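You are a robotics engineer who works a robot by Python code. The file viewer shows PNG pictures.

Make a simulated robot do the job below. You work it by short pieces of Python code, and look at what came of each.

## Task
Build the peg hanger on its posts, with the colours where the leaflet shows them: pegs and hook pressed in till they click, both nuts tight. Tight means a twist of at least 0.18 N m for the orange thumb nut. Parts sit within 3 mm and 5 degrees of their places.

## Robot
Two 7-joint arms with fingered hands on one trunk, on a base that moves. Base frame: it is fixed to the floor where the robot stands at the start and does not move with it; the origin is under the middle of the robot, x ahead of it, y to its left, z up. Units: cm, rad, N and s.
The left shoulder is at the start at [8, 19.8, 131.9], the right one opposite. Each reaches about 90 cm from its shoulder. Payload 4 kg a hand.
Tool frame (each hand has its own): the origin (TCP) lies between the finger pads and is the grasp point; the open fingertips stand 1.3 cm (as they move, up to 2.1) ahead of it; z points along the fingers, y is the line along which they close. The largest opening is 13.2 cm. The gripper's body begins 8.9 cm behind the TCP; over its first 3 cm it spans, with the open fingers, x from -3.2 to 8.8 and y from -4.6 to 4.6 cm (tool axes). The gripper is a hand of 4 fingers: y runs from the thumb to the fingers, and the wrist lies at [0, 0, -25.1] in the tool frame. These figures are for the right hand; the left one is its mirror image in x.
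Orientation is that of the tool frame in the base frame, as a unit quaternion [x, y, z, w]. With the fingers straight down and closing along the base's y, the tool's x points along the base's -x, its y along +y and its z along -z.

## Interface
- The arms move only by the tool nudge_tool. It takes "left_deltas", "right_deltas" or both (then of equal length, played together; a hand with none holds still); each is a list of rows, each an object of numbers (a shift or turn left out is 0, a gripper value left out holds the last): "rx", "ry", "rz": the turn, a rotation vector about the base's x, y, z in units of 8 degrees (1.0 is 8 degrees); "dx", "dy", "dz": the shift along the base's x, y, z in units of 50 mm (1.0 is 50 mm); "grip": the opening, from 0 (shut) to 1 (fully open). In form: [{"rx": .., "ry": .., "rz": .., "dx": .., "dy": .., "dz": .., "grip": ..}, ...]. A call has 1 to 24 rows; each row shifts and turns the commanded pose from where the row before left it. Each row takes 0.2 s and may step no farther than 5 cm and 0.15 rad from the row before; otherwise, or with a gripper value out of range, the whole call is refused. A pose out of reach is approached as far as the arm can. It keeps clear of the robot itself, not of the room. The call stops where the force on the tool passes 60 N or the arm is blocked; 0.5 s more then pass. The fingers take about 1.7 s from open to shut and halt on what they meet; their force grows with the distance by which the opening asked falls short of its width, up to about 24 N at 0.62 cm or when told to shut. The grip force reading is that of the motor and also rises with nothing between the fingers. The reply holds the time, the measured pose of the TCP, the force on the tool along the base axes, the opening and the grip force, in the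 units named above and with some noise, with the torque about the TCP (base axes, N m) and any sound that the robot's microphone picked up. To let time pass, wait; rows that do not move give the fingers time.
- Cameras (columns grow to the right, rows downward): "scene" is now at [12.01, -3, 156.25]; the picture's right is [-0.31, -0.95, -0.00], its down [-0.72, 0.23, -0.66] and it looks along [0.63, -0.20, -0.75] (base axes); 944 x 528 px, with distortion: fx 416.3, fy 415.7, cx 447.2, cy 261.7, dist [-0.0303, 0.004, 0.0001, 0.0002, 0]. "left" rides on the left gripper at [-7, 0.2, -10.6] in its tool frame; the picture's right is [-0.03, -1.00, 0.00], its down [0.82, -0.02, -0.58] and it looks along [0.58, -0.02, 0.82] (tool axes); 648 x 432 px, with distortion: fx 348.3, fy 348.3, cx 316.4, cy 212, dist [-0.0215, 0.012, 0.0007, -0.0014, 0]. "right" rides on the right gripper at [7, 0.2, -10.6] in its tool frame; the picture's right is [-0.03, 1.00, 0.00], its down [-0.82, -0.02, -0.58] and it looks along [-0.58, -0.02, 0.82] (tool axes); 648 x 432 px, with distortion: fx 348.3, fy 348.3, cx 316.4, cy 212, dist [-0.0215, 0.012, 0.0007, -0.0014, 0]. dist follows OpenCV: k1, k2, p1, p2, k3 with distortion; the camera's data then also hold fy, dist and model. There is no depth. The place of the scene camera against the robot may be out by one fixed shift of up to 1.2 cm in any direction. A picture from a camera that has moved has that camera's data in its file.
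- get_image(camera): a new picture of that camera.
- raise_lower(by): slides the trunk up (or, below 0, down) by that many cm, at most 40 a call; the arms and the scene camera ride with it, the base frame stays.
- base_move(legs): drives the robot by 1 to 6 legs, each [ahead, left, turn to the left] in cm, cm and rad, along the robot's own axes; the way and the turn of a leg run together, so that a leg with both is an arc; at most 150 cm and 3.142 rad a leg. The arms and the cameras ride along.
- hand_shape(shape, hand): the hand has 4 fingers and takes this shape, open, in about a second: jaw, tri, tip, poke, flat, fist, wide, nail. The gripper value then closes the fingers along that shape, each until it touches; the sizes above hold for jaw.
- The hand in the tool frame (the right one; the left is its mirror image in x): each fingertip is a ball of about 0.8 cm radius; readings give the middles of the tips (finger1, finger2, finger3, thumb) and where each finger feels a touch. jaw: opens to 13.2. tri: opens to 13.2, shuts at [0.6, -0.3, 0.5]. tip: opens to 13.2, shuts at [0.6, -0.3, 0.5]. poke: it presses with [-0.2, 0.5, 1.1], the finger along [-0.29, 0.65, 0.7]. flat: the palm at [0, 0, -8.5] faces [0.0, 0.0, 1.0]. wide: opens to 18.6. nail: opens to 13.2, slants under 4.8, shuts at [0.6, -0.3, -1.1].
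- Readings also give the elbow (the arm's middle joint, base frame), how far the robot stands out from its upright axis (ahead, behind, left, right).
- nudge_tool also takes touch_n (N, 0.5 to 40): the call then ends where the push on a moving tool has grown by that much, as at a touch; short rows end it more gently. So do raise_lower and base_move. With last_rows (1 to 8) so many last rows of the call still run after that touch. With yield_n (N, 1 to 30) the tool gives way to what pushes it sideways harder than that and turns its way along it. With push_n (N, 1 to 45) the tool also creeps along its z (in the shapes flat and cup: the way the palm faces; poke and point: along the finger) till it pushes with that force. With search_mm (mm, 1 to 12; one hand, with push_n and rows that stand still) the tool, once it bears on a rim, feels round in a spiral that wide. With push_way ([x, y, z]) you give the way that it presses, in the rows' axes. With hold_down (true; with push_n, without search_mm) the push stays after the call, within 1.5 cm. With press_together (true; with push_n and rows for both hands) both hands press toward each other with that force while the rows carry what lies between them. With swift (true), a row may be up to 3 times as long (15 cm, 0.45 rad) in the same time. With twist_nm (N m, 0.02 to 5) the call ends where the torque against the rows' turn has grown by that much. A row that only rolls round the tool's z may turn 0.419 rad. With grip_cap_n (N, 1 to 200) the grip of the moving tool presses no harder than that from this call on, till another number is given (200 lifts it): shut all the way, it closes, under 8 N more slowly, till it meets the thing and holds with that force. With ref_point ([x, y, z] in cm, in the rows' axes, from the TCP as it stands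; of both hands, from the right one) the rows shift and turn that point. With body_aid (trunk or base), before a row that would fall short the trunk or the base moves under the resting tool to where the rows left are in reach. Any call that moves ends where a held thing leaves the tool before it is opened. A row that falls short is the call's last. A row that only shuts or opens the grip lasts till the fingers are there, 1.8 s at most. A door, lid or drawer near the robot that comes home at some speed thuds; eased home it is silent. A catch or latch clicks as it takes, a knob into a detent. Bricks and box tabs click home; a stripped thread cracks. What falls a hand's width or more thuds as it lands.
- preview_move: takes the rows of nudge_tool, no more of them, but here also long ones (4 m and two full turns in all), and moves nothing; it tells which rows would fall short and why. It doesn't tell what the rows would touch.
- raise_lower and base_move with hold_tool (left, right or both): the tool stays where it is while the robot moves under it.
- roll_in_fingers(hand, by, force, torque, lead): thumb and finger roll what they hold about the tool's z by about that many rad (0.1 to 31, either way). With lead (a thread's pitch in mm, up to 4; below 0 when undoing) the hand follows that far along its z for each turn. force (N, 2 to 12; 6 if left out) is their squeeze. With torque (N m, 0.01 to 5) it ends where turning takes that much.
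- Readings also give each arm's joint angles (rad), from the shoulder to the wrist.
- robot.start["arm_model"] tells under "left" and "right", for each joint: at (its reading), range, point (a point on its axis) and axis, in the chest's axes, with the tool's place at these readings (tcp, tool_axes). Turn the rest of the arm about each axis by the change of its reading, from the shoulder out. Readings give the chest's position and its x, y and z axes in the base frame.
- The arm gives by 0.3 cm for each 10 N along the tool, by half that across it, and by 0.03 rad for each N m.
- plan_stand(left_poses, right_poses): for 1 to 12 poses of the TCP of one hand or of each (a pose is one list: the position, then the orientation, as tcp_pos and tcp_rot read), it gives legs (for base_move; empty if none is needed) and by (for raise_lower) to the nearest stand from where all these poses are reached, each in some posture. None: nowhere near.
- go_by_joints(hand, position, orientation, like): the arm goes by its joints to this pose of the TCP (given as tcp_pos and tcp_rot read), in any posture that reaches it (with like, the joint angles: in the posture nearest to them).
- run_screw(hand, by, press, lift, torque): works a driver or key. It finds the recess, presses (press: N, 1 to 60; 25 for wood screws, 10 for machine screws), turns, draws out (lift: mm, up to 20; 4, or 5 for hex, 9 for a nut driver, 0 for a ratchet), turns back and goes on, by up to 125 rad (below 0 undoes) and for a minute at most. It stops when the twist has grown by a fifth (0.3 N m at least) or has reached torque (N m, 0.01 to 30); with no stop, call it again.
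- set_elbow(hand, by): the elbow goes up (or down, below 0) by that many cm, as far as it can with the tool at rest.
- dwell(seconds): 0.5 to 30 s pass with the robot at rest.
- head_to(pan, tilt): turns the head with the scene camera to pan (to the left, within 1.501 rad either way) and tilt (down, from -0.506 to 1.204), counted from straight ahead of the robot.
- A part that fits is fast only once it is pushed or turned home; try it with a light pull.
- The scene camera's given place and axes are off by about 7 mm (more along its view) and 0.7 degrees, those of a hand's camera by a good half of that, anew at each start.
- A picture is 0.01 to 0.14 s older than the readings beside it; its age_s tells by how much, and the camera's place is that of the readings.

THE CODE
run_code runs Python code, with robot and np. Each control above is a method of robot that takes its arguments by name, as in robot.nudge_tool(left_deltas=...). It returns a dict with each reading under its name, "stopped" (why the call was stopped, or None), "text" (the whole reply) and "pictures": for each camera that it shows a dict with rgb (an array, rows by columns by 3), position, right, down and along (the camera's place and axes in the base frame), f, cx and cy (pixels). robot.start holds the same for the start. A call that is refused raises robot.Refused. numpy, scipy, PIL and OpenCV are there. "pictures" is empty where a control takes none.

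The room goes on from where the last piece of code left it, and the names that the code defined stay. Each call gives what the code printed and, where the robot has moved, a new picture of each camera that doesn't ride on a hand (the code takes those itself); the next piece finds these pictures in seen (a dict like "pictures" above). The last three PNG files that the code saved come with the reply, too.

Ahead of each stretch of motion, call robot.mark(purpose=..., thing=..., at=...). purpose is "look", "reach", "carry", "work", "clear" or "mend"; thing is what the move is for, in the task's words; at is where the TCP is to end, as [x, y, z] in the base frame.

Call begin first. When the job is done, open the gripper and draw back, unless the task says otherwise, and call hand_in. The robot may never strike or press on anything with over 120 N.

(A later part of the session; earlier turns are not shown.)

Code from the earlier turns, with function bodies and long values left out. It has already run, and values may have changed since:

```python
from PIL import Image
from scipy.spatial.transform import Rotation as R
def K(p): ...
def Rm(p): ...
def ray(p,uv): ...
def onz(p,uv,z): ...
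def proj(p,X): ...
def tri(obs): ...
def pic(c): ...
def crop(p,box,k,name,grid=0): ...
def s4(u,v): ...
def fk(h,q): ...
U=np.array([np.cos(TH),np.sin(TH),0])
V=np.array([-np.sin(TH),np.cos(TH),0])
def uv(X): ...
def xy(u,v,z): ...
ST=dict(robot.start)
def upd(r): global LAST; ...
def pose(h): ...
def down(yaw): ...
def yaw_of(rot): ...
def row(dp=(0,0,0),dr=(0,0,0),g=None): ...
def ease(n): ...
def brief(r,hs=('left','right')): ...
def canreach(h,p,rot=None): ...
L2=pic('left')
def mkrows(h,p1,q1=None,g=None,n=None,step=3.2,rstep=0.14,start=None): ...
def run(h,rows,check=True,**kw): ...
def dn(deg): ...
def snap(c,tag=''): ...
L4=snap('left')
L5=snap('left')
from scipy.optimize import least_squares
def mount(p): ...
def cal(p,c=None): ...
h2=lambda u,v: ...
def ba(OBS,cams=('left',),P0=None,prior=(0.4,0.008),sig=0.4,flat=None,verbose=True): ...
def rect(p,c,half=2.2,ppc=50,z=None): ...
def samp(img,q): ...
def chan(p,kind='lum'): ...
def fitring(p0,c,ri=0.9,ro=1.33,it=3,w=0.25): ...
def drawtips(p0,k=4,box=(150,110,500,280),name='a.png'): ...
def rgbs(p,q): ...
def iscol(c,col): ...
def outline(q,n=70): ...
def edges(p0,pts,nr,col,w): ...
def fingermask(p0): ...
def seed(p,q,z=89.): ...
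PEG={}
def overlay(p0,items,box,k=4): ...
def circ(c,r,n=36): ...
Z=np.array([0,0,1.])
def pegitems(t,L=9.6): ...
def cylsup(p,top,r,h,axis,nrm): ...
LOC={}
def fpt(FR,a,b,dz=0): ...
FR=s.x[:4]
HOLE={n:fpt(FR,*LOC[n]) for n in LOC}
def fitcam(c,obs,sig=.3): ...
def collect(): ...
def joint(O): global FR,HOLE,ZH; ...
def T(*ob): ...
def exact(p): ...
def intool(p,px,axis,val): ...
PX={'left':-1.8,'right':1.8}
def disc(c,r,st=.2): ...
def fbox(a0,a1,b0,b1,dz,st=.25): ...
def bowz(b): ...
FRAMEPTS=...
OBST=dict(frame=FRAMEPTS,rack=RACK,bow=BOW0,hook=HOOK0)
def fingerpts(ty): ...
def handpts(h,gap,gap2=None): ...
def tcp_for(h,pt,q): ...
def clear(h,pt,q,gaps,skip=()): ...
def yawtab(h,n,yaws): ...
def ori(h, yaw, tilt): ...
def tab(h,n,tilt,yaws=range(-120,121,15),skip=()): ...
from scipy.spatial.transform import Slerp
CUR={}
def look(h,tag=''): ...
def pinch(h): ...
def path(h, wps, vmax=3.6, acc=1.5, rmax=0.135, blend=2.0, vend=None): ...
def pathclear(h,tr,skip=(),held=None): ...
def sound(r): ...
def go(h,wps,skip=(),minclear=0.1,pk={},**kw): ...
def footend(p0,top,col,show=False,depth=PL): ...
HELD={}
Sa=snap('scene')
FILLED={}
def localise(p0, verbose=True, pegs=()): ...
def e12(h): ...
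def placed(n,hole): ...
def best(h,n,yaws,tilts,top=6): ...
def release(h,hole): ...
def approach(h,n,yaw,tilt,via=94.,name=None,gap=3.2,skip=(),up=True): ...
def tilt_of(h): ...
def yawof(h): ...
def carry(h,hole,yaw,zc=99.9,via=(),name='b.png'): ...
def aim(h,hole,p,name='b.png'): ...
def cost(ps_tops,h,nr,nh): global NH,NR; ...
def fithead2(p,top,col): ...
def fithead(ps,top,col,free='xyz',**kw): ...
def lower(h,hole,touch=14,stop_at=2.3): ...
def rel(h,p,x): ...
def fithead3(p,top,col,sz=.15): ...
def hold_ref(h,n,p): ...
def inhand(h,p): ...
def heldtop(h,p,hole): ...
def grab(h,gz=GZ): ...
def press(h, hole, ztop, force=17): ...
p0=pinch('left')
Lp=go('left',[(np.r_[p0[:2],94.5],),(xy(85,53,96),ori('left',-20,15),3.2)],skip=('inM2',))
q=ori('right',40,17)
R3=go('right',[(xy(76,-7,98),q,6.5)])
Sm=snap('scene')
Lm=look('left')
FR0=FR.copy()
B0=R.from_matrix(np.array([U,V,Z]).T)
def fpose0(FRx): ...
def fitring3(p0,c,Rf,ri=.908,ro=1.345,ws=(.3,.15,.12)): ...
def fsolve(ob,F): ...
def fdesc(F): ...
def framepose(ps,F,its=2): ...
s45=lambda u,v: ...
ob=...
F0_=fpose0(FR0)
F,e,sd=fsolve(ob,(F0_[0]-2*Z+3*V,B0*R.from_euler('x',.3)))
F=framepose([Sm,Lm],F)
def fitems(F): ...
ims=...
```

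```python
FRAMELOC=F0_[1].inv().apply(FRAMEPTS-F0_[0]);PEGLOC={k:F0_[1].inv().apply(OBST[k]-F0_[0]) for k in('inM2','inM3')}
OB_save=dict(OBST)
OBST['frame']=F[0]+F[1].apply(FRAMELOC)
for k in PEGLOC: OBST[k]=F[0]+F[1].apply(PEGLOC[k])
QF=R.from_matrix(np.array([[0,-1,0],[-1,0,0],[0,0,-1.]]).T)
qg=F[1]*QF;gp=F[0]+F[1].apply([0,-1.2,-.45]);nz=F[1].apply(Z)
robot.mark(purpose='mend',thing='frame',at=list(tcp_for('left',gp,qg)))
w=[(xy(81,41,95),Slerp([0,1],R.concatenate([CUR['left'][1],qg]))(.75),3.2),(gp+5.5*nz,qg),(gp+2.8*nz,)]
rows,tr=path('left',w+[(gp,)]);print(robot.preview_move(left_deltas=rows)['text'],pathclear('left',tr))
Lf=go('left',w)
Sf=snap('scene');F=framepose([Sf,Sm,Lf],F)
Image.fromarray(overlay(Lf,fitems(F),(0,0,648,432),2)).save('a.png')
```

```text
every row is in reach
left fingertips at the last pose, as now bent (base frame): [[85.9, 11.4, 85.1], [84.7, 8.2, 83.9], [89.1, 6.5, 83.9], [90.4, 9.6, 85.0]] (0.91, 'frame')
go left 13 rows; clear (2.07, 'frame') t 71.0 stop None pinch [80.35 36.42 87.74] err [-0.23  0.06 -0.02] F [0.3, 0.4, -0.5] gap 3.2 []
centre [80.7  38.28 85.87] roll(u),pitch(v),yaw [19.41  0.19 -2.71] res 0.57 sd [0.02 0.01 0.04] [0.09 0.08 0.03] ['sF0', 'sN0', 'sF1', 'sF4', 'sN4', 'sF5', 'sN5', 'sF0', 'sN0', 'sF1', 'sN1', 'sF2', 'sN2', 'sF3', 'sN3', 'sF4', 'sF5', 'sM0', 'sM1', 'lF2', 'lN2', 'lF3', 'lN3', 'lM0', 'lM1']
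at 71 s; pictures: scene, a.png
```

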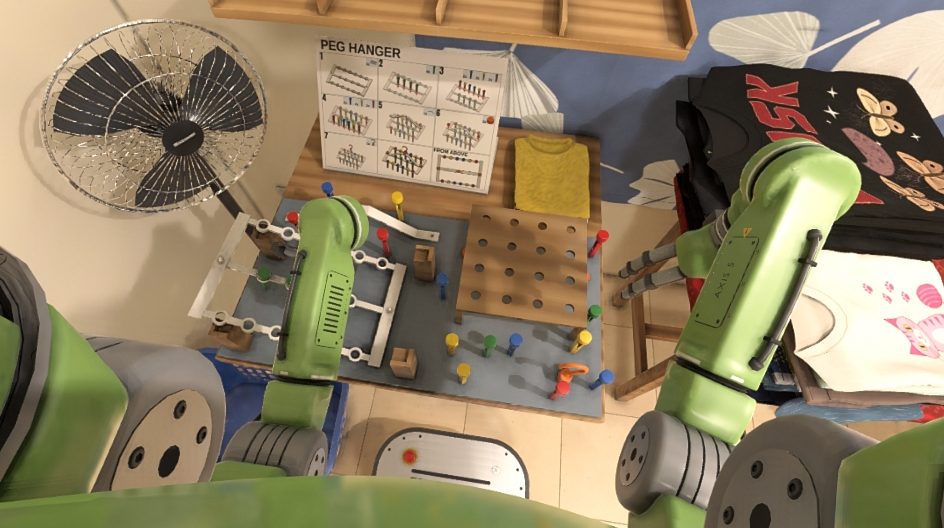

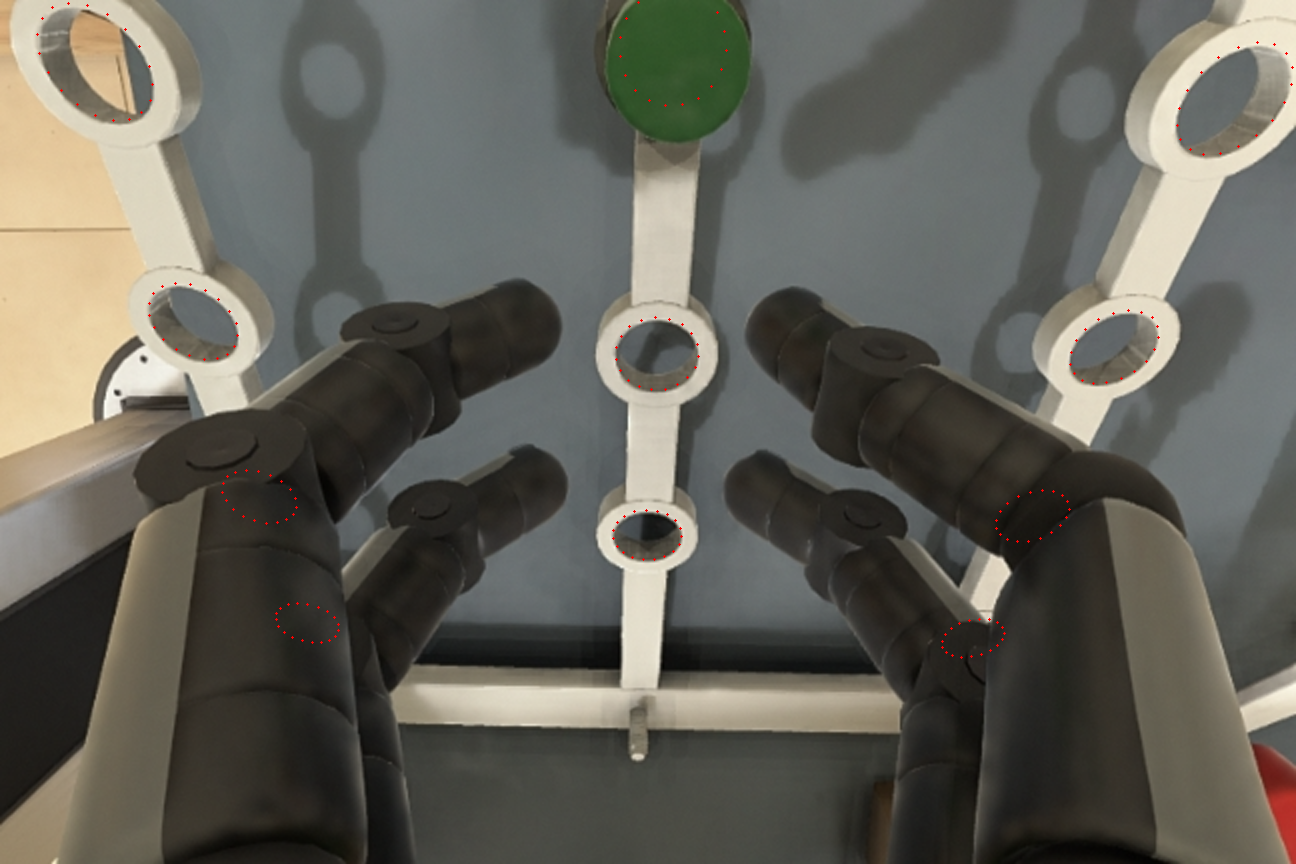

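```python
def framerel(p,F,its=3):
    # frame pose as this one hand picture sees it
    for it in range(its):
        ob=[];c=cal(p)
        for n in LOC:
            if n in FILLED: continue
            X=F[0]+F[1].apply([*LOC[n],0]);q=proj(c,X)
            if (X-c['position'])@c['along']<3 or not(8<q[0]<640 and 5<q[1]<427): continue
            x,info=fitring3(p,X,F[1])
            if x is not None and info[2]>50 and info[3]<.013 and abs(info[0]-.908)<.03 and abs(info[1]-1.345)<.035: ob.append((n,proj(c,x)))
        f=lambda x:np.r_[np.concatenate([(proj(c,F[0]+x[:3]+(R.from_rotvec(x[3:])*F[1]).apply([*LOC[n],0]))-q)/.25 for n,q in ob]),x[:3]/1.,x[3:]/.05]
        s=least_squares(f,np.zeros(6),loss='soft_l1',x_scale='jac');F=(F[0]+s.x[:3],R.from_rotvec(s.x[3:])*F[1])
    sd=np.sqrt(np.diag(np.linalg.inv(s.jac.T@s.jac)))
    print('rel',fdesc(F),[o[0] for o in ob],'res',round(float(np.abs(s.fun[:-6]).max()*.25),2),'sd',sd[:3],np.degrees(sd[3:]));return F
Fr=framerel(Lf,F)
qg=Fr[1]*QF;gp=Fr[0]+Fr[1].apply([0,-1.2,-.45])
Lg=go('left',[(gp,qg)],pk=dict(vmax=1.2))
Fr=framerel(Lg,Fr);t,q=CUR['left'];print('M1 in tool',q.inv().apply(Fr[0]+Fr[1].apply([0,-3,-.45])-t))
r=run('left',[row(g=0.)],check=False);print(r['text'])
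Lh=look('left');Fr2=framerel(Lh,Fr);crop(Lh,(0,0,648,432),2,'a.png')
```

```text
rel centre [80.69 38.21 85.86] roll(u),pitch(v),yaw [19.37  0.16 -2.68] ['F2', 'N2', 'F3', 'N3', 'M0', 'M1'] res 0.09 sd [0.01 0.01 0.01] [0.11 0.09 0.03]
go left 3 rows; clear (0.82, 'frame') t 71.9 stop None pinch [80.78 37.28 84.82] err [ 0.14  0.05 -0.22] F [0.0, -0.5, 0.3] gap 3.2 []
rel centre [80.8  38.19 85.79] roll(u),pitch(v),yaw [19.39  0.11 -2.75] ['F2', 'N2', 'M0', 'M1'] res 0.07 sd [0.01 0.01 0.01] [0.15 0.09 0.04]
M1 in tool [0.02 0.02 0.34]
clock: 73.4
left_tcp_pos: [87.67, 8.63, 84.67]
left_tcp_rot: [-0.557, 0.813, 0.094, 0.137]
left_force: [-0.1, 0.4, -0.4]
left_mean force: [-0.09, -0.06, 0.23]
left_ft_torque: [0.02, -0.01, -0.04]
left_finger_gap: 0.62
left_grasp_force: 23.8
left_shape: tri
left_fingertips: [[-1.75, 1.2, 0.53], [1.85, 1.14, 0.48], [1.82, -1.04, 0.46], [-1.83, -1.0, 0.56]]
left_touch: [[-1.77, 0.71, 0.54], [1.86, 0.74, 0.48], [1.71, -0.46, 0.52], [-1.73, -0.54, 0.55]]
left_joint angles: [0.052, -0.497, 0.745, 1.491, 2.094, 2.093, -0.864]
left_elbow: [55.01, 8.9, 107.01]
right_tcp_pos: [69.82, -48.48, 102.3]
right_tcp_rot: [0.16, 0.987, 0.001, -0.001]
right_force: [0.5, -0.4, -0.1]
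right_mean force: [-0.01, 0.03, -0.13]
right_ft_torque: [-0.06, 0.02, 0.02]
right_finger_gap: 13.18
right_grasp_force: 0.0
right_shape: tri
right_fingertips: [[1.79, 7.44, 0.51], [-1.81, 7.4, 0.53], [-1.77, -7.39, 0.51], [1.78, -7.44, 0.47]]
right_joint angles: [0.314, -0.667, 1.557, 1.173, 1.829, 2.88, -0.058]
right_elbow: [46.72, -31.47, 116.2]
left joints allow a turn about the tool's z of: [2.269, -4.014]
trunk travel left (down, up): [-78.1, 5.9]
robot x, y, heading: [41.1, -7.23, -0.323]
stands out: [44.9, 27.5, 34.4, 38.4]
chest position: [41.57, -7.25, 137.09]
chest axes: [[0.9491, -0.3149, -0.0013], [0.3149, 0.9491, 0.0001], [0.0012, -0.0005, 1.0]]
head pan, tilt: [0.15, 1.08]
rel centre [80.78 38.18 85.8 ] roll(u),pitch(v),yaw [19.41  0.05 -2.58] ['F2', 'N2', 'M0', 'M1'] res 0.07 sd [0.01 0.01 0.01] [0.15 0.09 0.04]
at 73 s; pictures: scene, a.png
```

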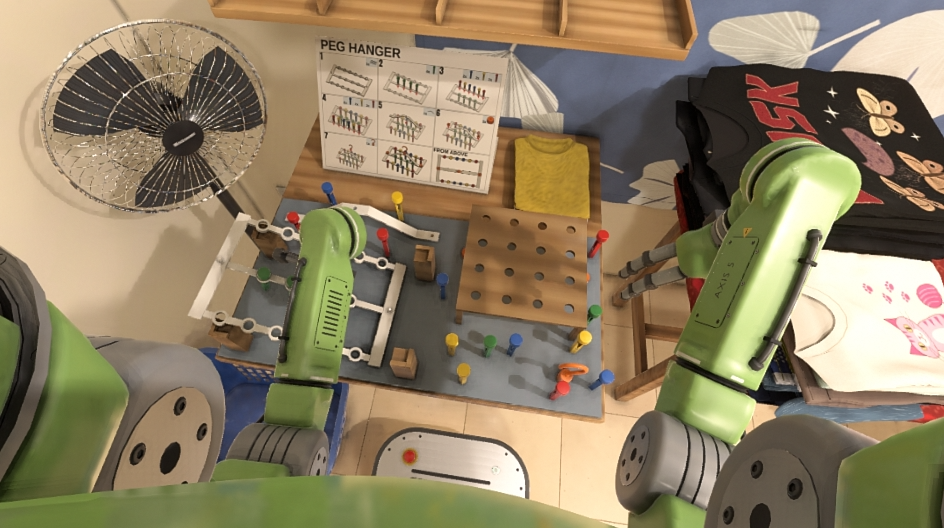

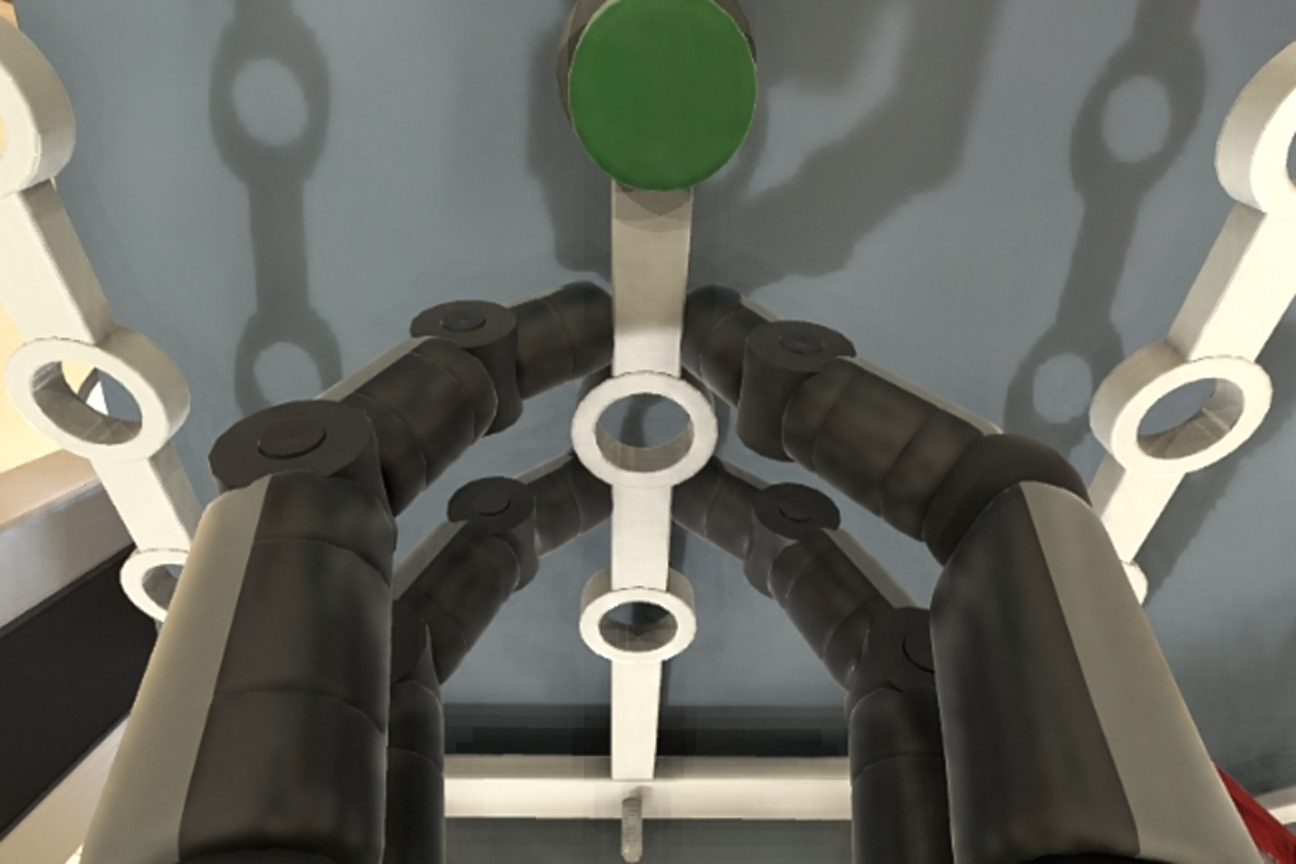

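```python
def toolfor(h,Fcur,Fdes):
    t,q=CUR[h];dR=Fdes[1]*Fcur[1].inv();q2=dR*q;t2=Fdes[0]+dR.apply(t-Fcur[0]);return t2+q2.apply([PX[h],0,.5]),q2
for k in ('frame','inM2','inM3'): OBST.pop(k)
Fa=(Fr2[0]+1.3*Z-.25*U,Fr2[1])
Fb=(xy(80.1,37.4,91.0),F0_[1])
Fc=(F0_[0]+2.0*Z,F0_[1])
w=[toolfor('left',Fr2,x) for x in (Fa,Fb,Fc)]
robot.mark(purpose='mend',thing='frame',at=list(tcp_for('left',*toolfor('left',Fr2,F0_))))
Li=go('left',w,pk=dict(vmax=1.3,rmax=.05,acc=.5,blend=1.0))
Si=snap('scene');Fi=framerel(Li,Fc);Fs=framepose([Si],Fi);Fs2=framepose([Si,Li],Fi)
crop(Si,(190,170,490,400),4.5,'a.png')
```

```text
go left 13 rows; clear (99, None) t 76.5 stop None pinch [79.8  32.58 90.22] err [-0.16  0.09  0.23] F [-0.9, 0.2, -2.6] gap 0.7 ['left_touch: [[-1.86, 0.81, 0.38], [1.86, 0.7, 0.53], [1.82, -0.5, 0.42], [-1.8, -0.36, 0.51]]']
rel centre [79.7  33.76 90.89] roll(u),pitch(v),yaw [-0.15 -0.41  0.04] ['F2', 'N2', 'M0', 'M1'] res 0.04 sd [0.01 0.01 0.01] [0.15 0.08 0.06]
centre [79.72 33.78 90.91] roll(u),pitch(v),yaw [-0.33 -0.72  0.02] res 0.35 sd [0.04 0.02 0.07] [0.2  0.25 0.07] ['sF0', 'sN0', 'sF1', 'sN1', 'sF2', 'sN5', 'sM0']
centre [79.72 33.77 90.93] roll(u),pitch(v),yaw [-0.29 -0.47  0.07] res 0.54 sd [0.03 0.02 0.07] [0.14 0.09 0.04] ['sF0', 'sN0', 'sF1', 'sN1', 'sF2', 'sN5', 'sM0', 'lF2', 'lN2', 'lM0', 'lM1']
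at 77 s; pictures: scene, a.png
```

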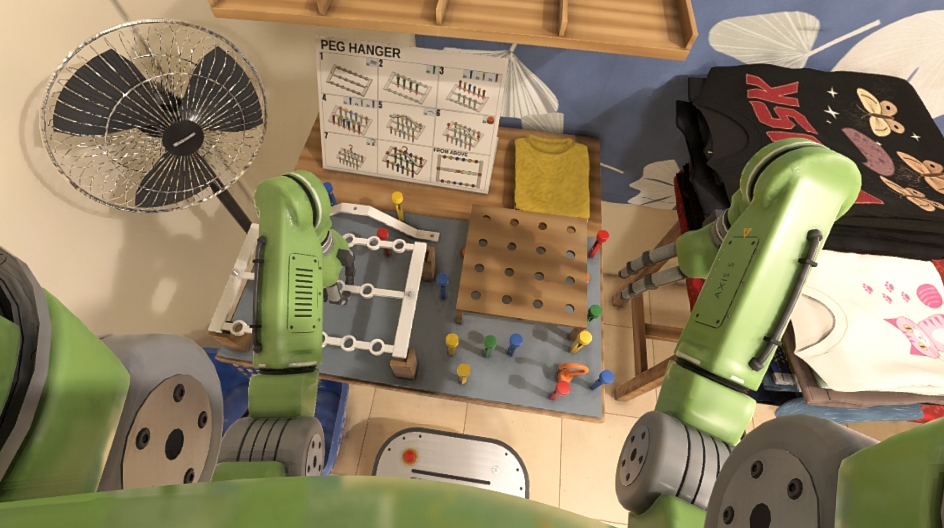

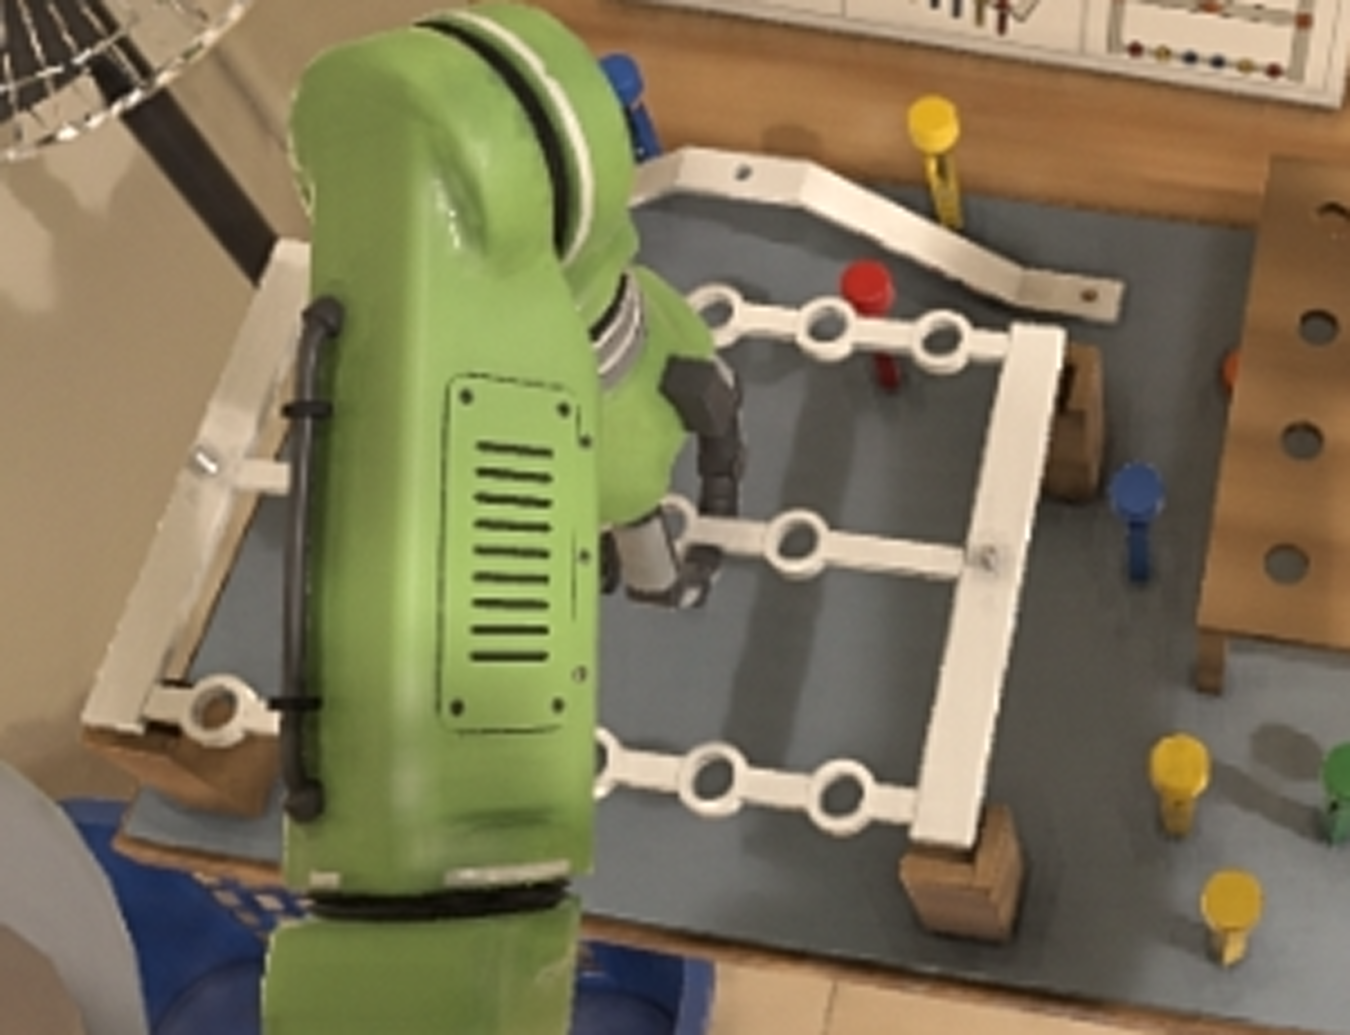

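```python
def fmove(h,Fcur,Fdes,n=2,**kw):
    pt,q2=toolfor(h,Fcur,Fdes);t,q=CUR[h];dp=tcp_for(h,pt,q2)-t;dr=(q2*q.inv()).as_rotvec()
    r=run(h,[row(dp/n,dr/n)]*n+[row()]*2,check=False,**kw);return r
Fm=(Fs2[0],Fi[1]);CUR['left']=(CUR['left'][0]+Fs2[0]-Fi[0],CUR['left'][1])
r=fmove('left',Fm,(F0_[0]+1.3*Z,F0_[1]));print(r['stopped'],r.get('left_mean force'))
Lj=look('left');Sj=snap('scene');Fi=framerel(Lj,(F0_[0]+1.3*Z,F0_[1]));Fs=framepose([Sj],Fi);Fs2=framepose([Sj,Lj],Fi);print(fdesc(F0_))
```

```text
None [0.39, -0.21, -1.99]
rel centre [80.09 33.61 89.81] roll(u),pitch(v),yaw [-0.45 -0.29 -1.05] ['F2', 'N2', 'M0', 'M1'] res 0.05 sd [0.01 0.01 0.01] [0.15 0.08 0.06]
centre [79.97 33.64 89.87] roll(u),pitch(v),yaw [-0.49 -0.59 -1.09] res 0.62 sd [0.04 0.02 0.08] [0.19 0.26 0.07] ['sF0', 'sN0', 'sF1', 'sN1', 'sF2', 'sN5', 'sM0', 'sM1']
centre [79.98 33.64 89.85] roll(u),pitch(v),yaw [-0.51 -0.33 -1.04] res 0.61 sd [0.03 0.02 0.06] [0.11 0.07 0.04] ['sF0', 'sN0', 'sF1', 'sN1', 'sF2', 'sN5', 'sM0', 'sM1', 'lF2', 'lN2', 'lM0', 'lM1']
centre [79.93 33.66 88.62] roll(u),pitch(v),yaw [ 0.  0. -1.]
at 78 s; pictures: scene
```

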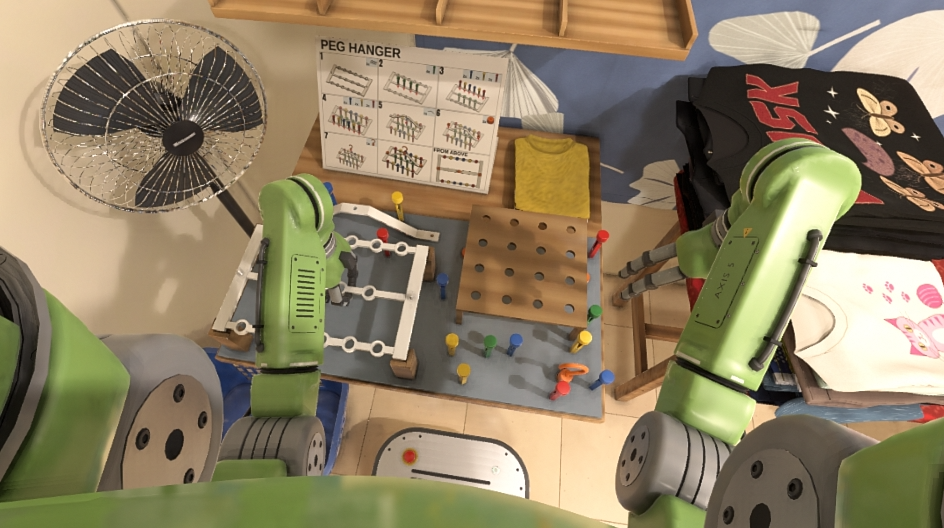

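```python
dr=np.radians(.5)*U+np.radians(.3)*V
r=run('left',[row(-.02*U+.03*V-.25*Z,dr)]+[row(-.3*Z)]*4+[row()]*2,check=False,touch_n=6);print(r['stopped'],r.get('left_mean force'),ST['left_force'],r.get('heard'))
Lk=look('left');Sk=snap('scene');Fi=framerel(Lk,F0_);Fs=framepose([Sk],Fi);Fs2=framepose([Sk,Lk],Fi)
crop(Sk,(190,170,490,400),4.5,'a.png')
```

```text
stopped in row 6 (left hand): the force on the tool changed by as much as was asked; the commanded pose now lies on the row's line, as far along as the tool got None [0.7, 1.1, -1.0] None
rel centre [80.   33.6  88.59] roll(u),pitch(v),yaw [-0.66  0.51 -0.51] ['N2'] res 0.0 sd [0.76 0.48 0.71] [2.86 2.68 2.57]
centre [79.96 33.61 88.94] roll(u),pitch(v),yaw [-0.26 -1.17 -1.06] res 0.3 sd [0.04 0.02 0.08] [0.22 0.31 0.09] ['sF0', 'sF1', 'sN1', 'sF2', 'sN5', 'sM0']
centre [79.96 33.62 88.94] roll(u),pitch(v),yaw [-0.31 -1.15 -1.04] res 0.33 sd [0.03 0.02 0.06] [0.17 0.27 0.07] ['sF0', 'sF1', 'sN1', 'sF2', 'sN5', 'sM0', 'lM0', 'lM1']
at 79 s; pictures: scene, a.png
```

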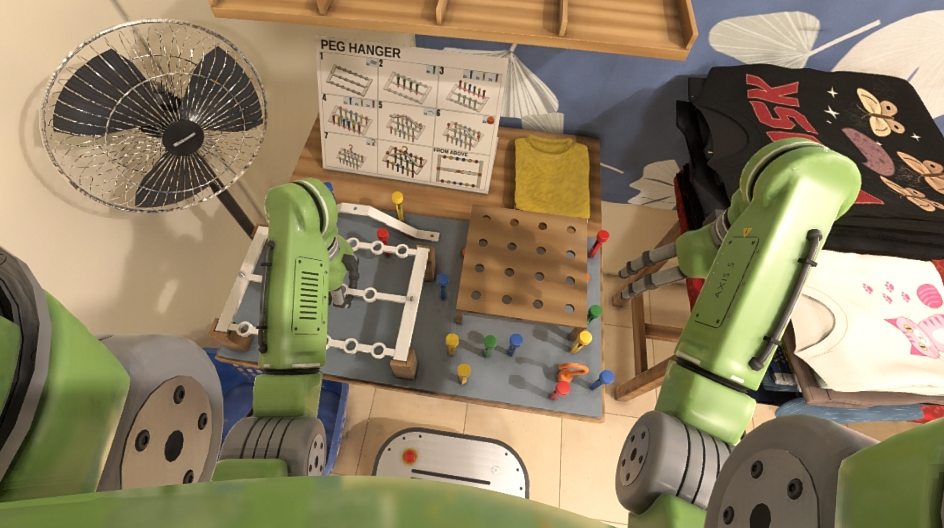

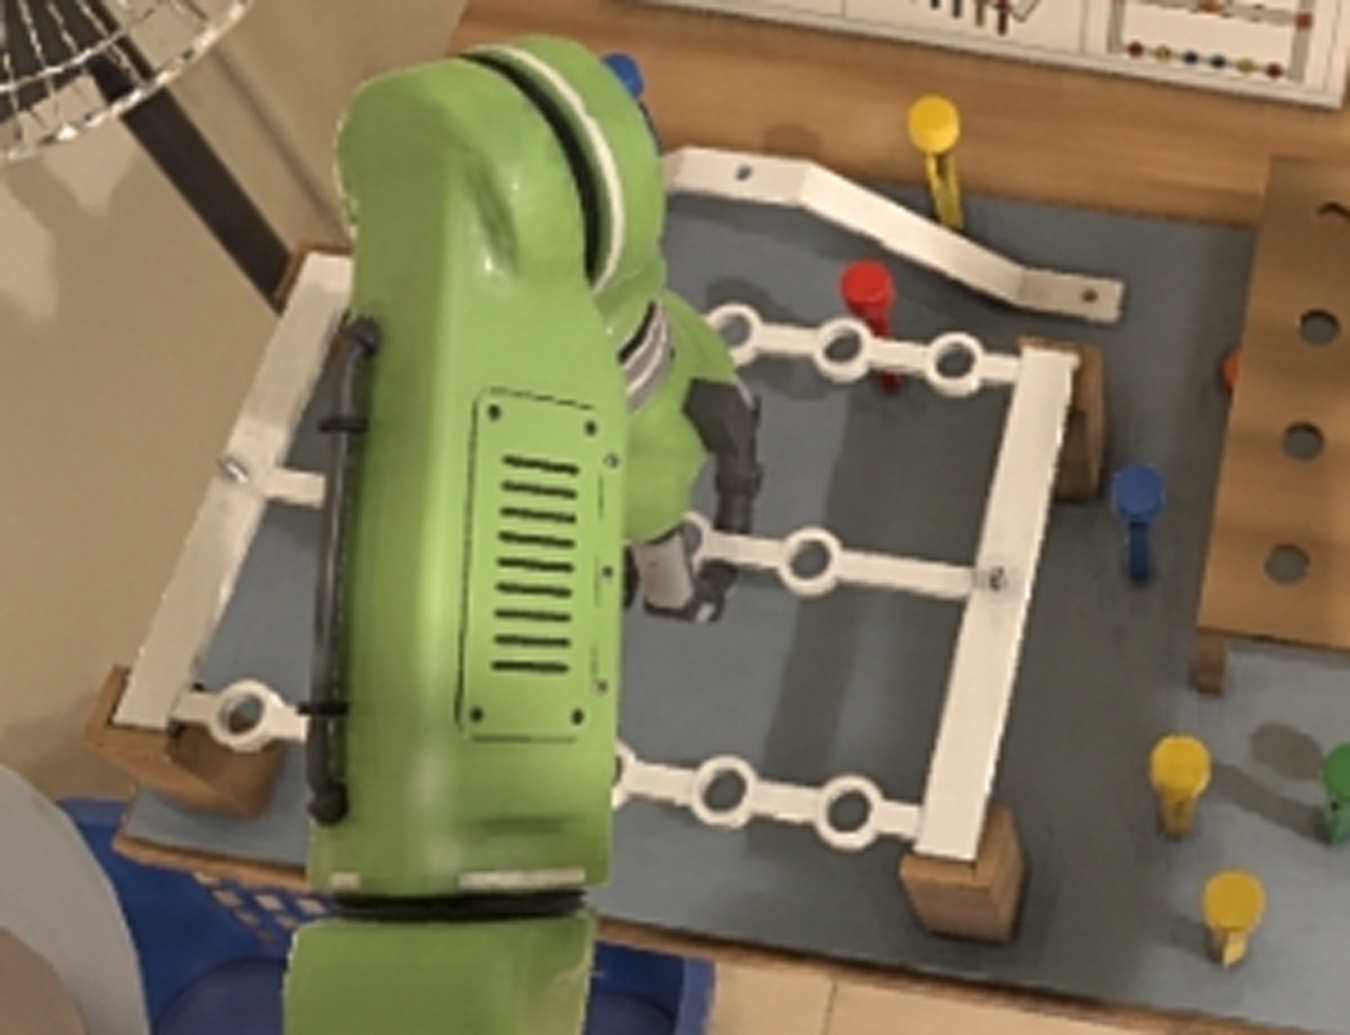

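```python
r=run('left',[row(-.2*Z-.03*U+.03*V),row(-.15*Z)]+[row()]*3,check=False);print(r['stopped'],r.get('left_mean force'),ST['left_ft_torque'],r.get('heard'))
Lk=look('left');Sk=snap('scene');Fs=framepose([Sk],Fs2);Fi=framerel(Lk,Fs);Fs2=framepose([Sk,Lk],Fs)
Image.fromarray(np.hstack([crop(Sa,(380,235,450,385),7,None),crop(Sk,(380,235,450,385),7,None)])).save('a.png')
```

```text
None [-1.28, 1.3, 6.13] [-0.08, 0.01, 0.0] None
centre [79.95 33.61 88.96] roll(u),pitch(v),yaw [-0.32 -1.2  -1.13] res 0.19 sd [0.04 0.02 0.07] [0.19 0.25 0.07] ['sF0', 'sN0', 'sF1', 'sN1', 'sF2', 'sN5', 'sM0']
rel centre [80.05 33.54 88.96] roll(u),pitch(v),yaw [-0.3  -1.04 -1.09] ['N1', 'F2', 'N2', 'M0', 'M1'] res 0.36 sd [0.01 0.01 0.01] [0.14 0.07 0.06]
centre [79.95 33.61 88.97] roll(u),pitch(v),yaw [-0.31 -1.05 -1.09] res 0.47 sd [0.03 0.01 0.05] [0.1  0.06 0.04] ['sF0', 'sN0', 'sF1', 'sN1', 'sF2', 'sN5', 'sM0', 'lN1', 'lF2', 'lN2', 'lM0', 'lM1']
at 80 s; pictures: scene, a.png
```

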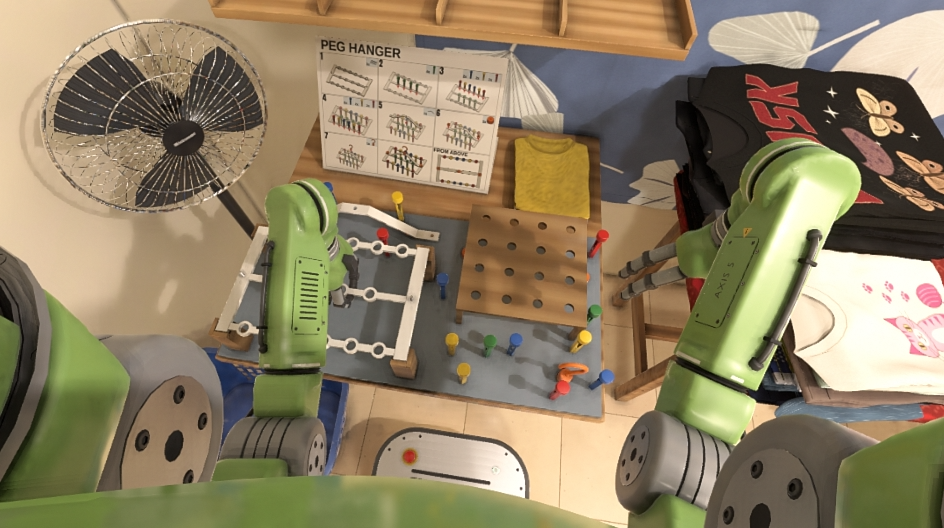

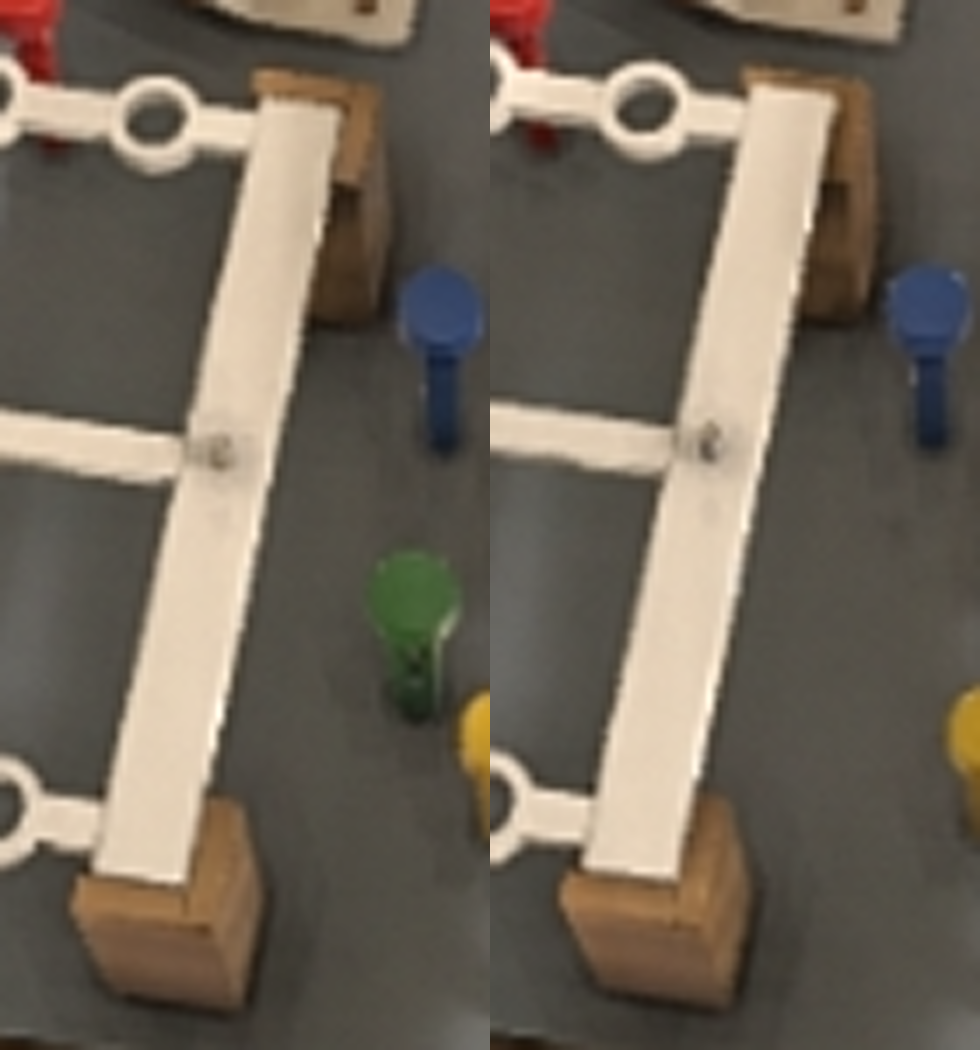

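```python
r=run('left',[row(.3*Z),row(.11*V-.03*U),row(),row(-.3*Z),row(-.25*Z)]+[row()]*3,check=False,touch_n=16);print(r['stopped'],r.get('left_mean force'),ST['left_ft_torque'],r.get('heard'))
Lk=look('left');Sk=snap('scene');Fs=framepose([Sk],(F0_[0]+.15*Z,F0_[1]));Fi=framerel(Lk,Fs);Fs2=framepose([Sk,Lk],Fs)
Image.fromarray(np.hstack([crop(Sa,(380,235,450,385),7,None),crop(Sk,(380,235,450,385),7,None)])).save('a.png')
```

```text
None [-0.78, 0.44, 2.35] [-0.07, 0.03, 0.03] None
centre [80.01 33.69 88.57] roll(u),pitch(v),yaw [ 0.35 -0.19 -1.02] res 0.68 sd [0.04 0.02 0.08] [0.2  0.32 0.07] ['sF0', 'sN0', 'sF1', 'sN1', 'sF2', 'sN5', 'sM0']
rel centre [80.12 33.72 88.61] roll(u),pitch(v),yaw [ 0.18  0.12 -1.09] ['N1', 'F2', 'N2', 'M0', 'M1'] res 0.25 sd [0.01 0.01 0.01] [0.14 0.07 0.05]
centre [80.   33.68 88.59] roll(u),pitch(v),yaw [ 0.14  0.05 -1.03] res 0.45 sd [0.03 0.02 0.06] [0.1  0.06 0.04] ['sF0', 'sN0', 'sF1', 'sN1', 'sF2', 'sN5', 'sM0', 'lN1', 'lF2', 'lN2', 'lM0', 'lM1']
at 82 s; pictures: scene, a.png
```

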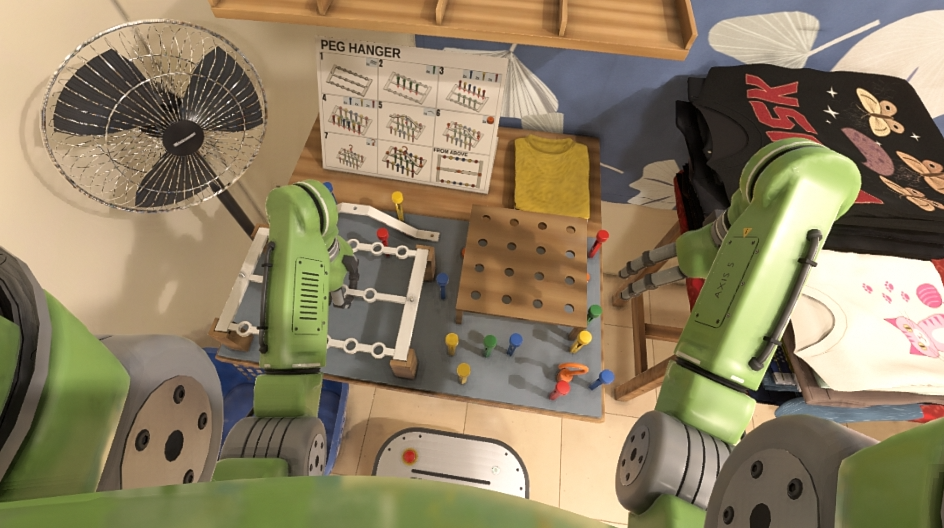

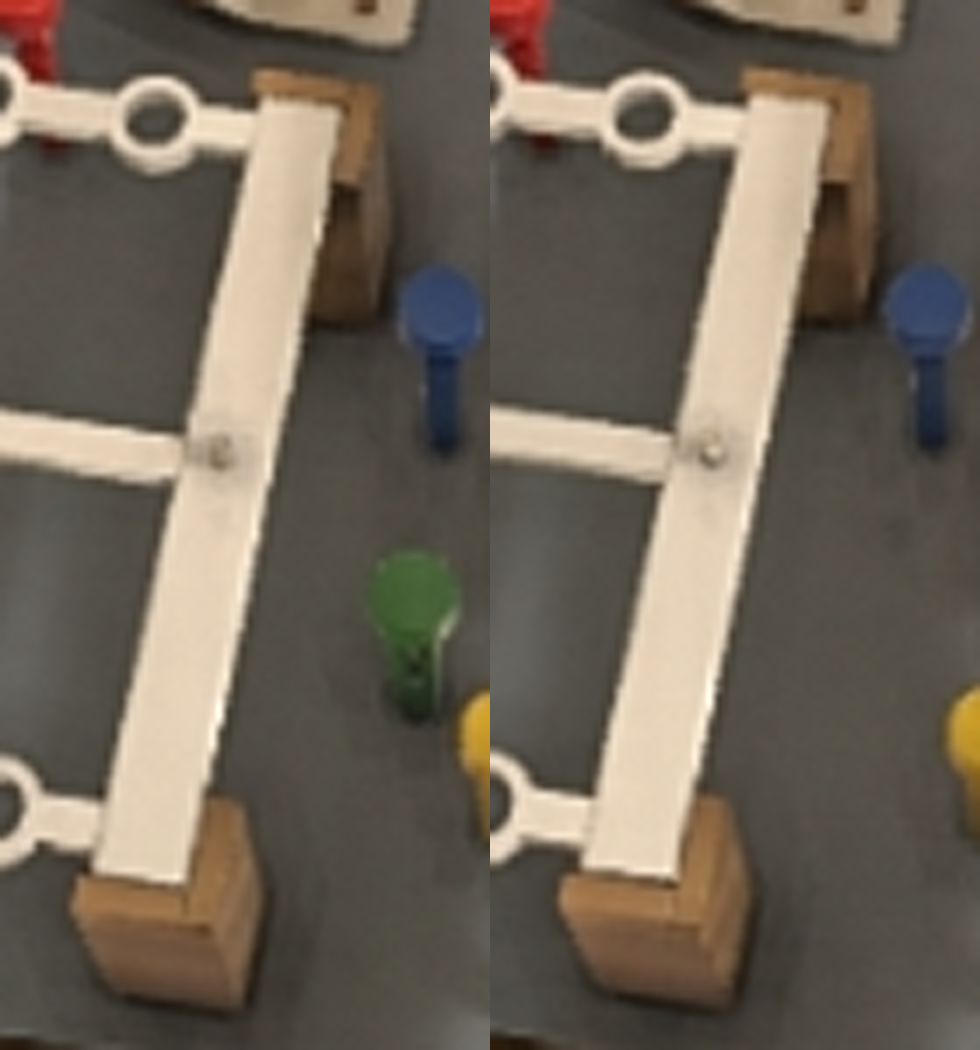

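```python
robot.mark(purpose='clear',thing='frame',at=list(CUR['left'][0]+5*Z))
r=run('left',[row(g=3.3/13.2)],check=False);print(r.get('left_touch'),ST['left_finger_gap'],ST['left_force'])
Lk=look('left');Sk=snap('scene');Fs2=framepose([Sk,Lk],Fs2)
def setframe(F):
    global FR,HOLE
    e=(B0.inv()*F[1]).as_euler('xyz');FR=np.r_[uv(F[0])[:2],88.62,e[2]];HOLE={n:fpt(FR,*LOC[n]) for n in LOC};Fx=fpose0(FR)
    OBST['frame']=Fx[0]+Fx[1].apply(FRAMELOC)
    for k,n in list(FILLED.items()): placed(n,k)
setframe(Fs2)
best('left','g3',range(-24,-5,3),(20,23,25),5)
def free(h):
    tch=LAST.get(h+'_touch')
    if tch and any(t is not None for t in tch): raise RuntimeError('fingers still touch: %s'%tch)
free('left')
p=approach('left','g3',-15,23,skip=('frame',))
```

```text
None 3.31 [-0.1, -0.1, 0.0]
centre [80.   33.65 88.59] roll(u),pitch(v),yaw [ 0.13  0.18 -0.95] res 0.75 sd [0.03 0.02 0.06] [0.11 0.07 0.04] ['sF0', 'sN0', 'sF1', 'sN1', 'sF2', 'sN5', 'sM0', 'lF2', 'lN2', 'lM0', 'lM1']
g3 left [((0.65, 'b3'), -15, 25), ((0.61, 'b3'), -12, 25), ((0.6, 'b3'), -15, 23), ((0.59, 'b3'), -12, 23), ((0.56, 'b3'), -12, 20)]
go left 16 rows; clear (1.63, 'g3') t 87.8 stop None pinch [73.89  2.13 90.25] err [-0.21 -0.06 -0.4 ] F [-0.2, 0.6, 0.1] gap 3.3 []
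  no landmarks
  fit ([63], 46.8)
 peg seen [74.13  2.06 88.42] vs [ 0.03 -0.13] foot [-0.3  -0.03] 1.42 True
at 88 s; pictures: scene, a.png
```

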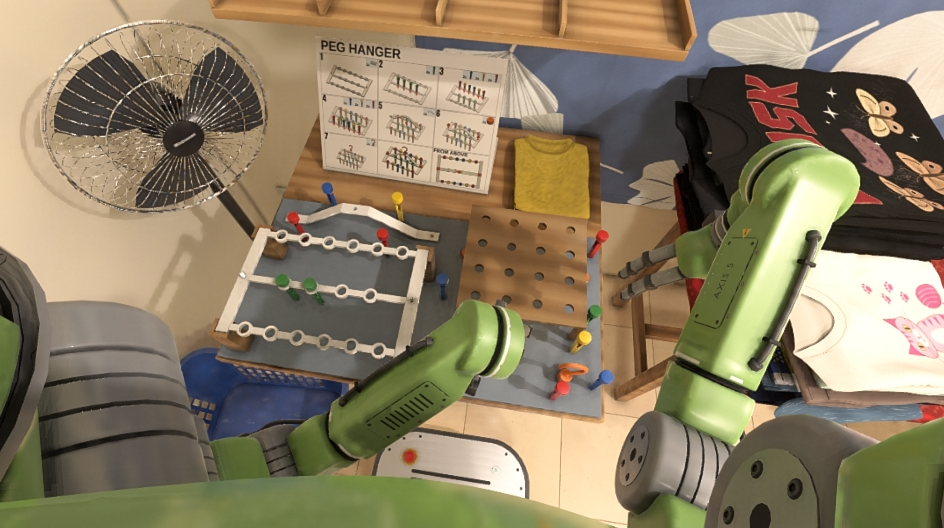

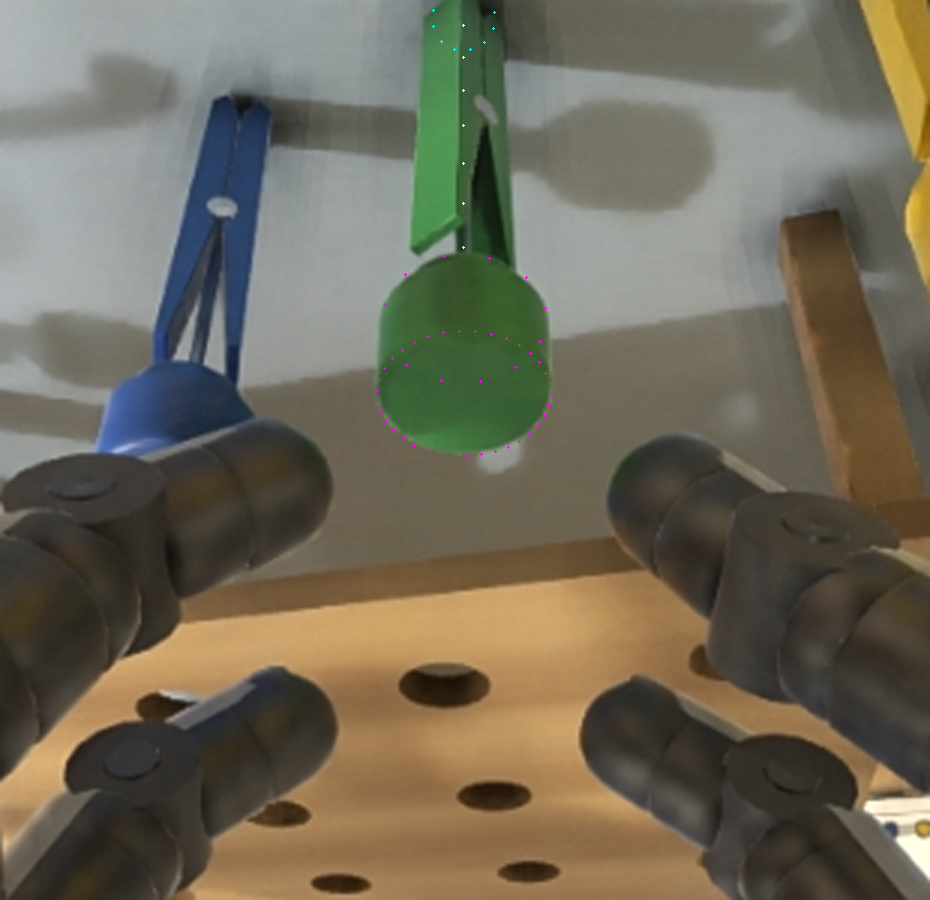

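```python
def inhand(h,p):
    H=HELD[h];t,q=p['tcp'];top=t+q.apply(H['top']);col=H['n'][0]
    x,info=fithead3(p,top,col,.1)
    if x is not None: top=x[:3]
    fe=footend(p,top,col);off=-min(fe['wid'],1.4)/2.2;foot=fe['f']+(fe['end']-off)*fe['e1']+fe['lat']*fe['e2']
    H['top']=q.inv().apply(top-t);H['foot']=q.inv().apply(foot-t)
    print(' inhand top-pinch',rel(h,p,top),'foot-top',np.round([(foot-top)@fe['e1'],(foot-top)@fe['e2']],2),info,'wid',round(fe['wid'],2),'cut' if fe['cut'] else '')
    return top,foot
p=grab('left');crop(p,(220,0,440,230),4,'a.png')
if HELD['left']['ok']: p=carry('left','M1',-35)
```

```text
grab None gap 1.7 gf 13.7 F [-0.1, -0.6, -0.3] [[-1.74, 1.24, 0.49], None, None, [-1.93, -0.98, 0.48]] top-pinch [ 0.02 -0.05  0.56] ([41], 37.4)
go left 15 rows; clear (0.77, 'b3') t 93.5 stop None pinch [80.   30.58 98.47] err [ 0.04 -0.08 -0.  ] F [-0.1, 1.0, 1.1] gap 1.53 ['left_touch: [[-1.78, 1.25, 0.53], -, -, [-1.89, -1.06, 0.52]]']
  loc ['F2', 'F3', 'F4', 'M0'] [0.09 0.08 0.19] sd [0.01 0.01 0.02] res 0.12
 inhand top-pinch [ 0.13 -0.01  0.43] foot-top [ 0.13 -0.13] ([45], 33.5) wid 1.38 
 top-hole [ 0.23  0.07 10.46] foot-hole [ 0.37 -0.06  1.26]
at 94 s; pictures: scene, a.png, b.png
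```

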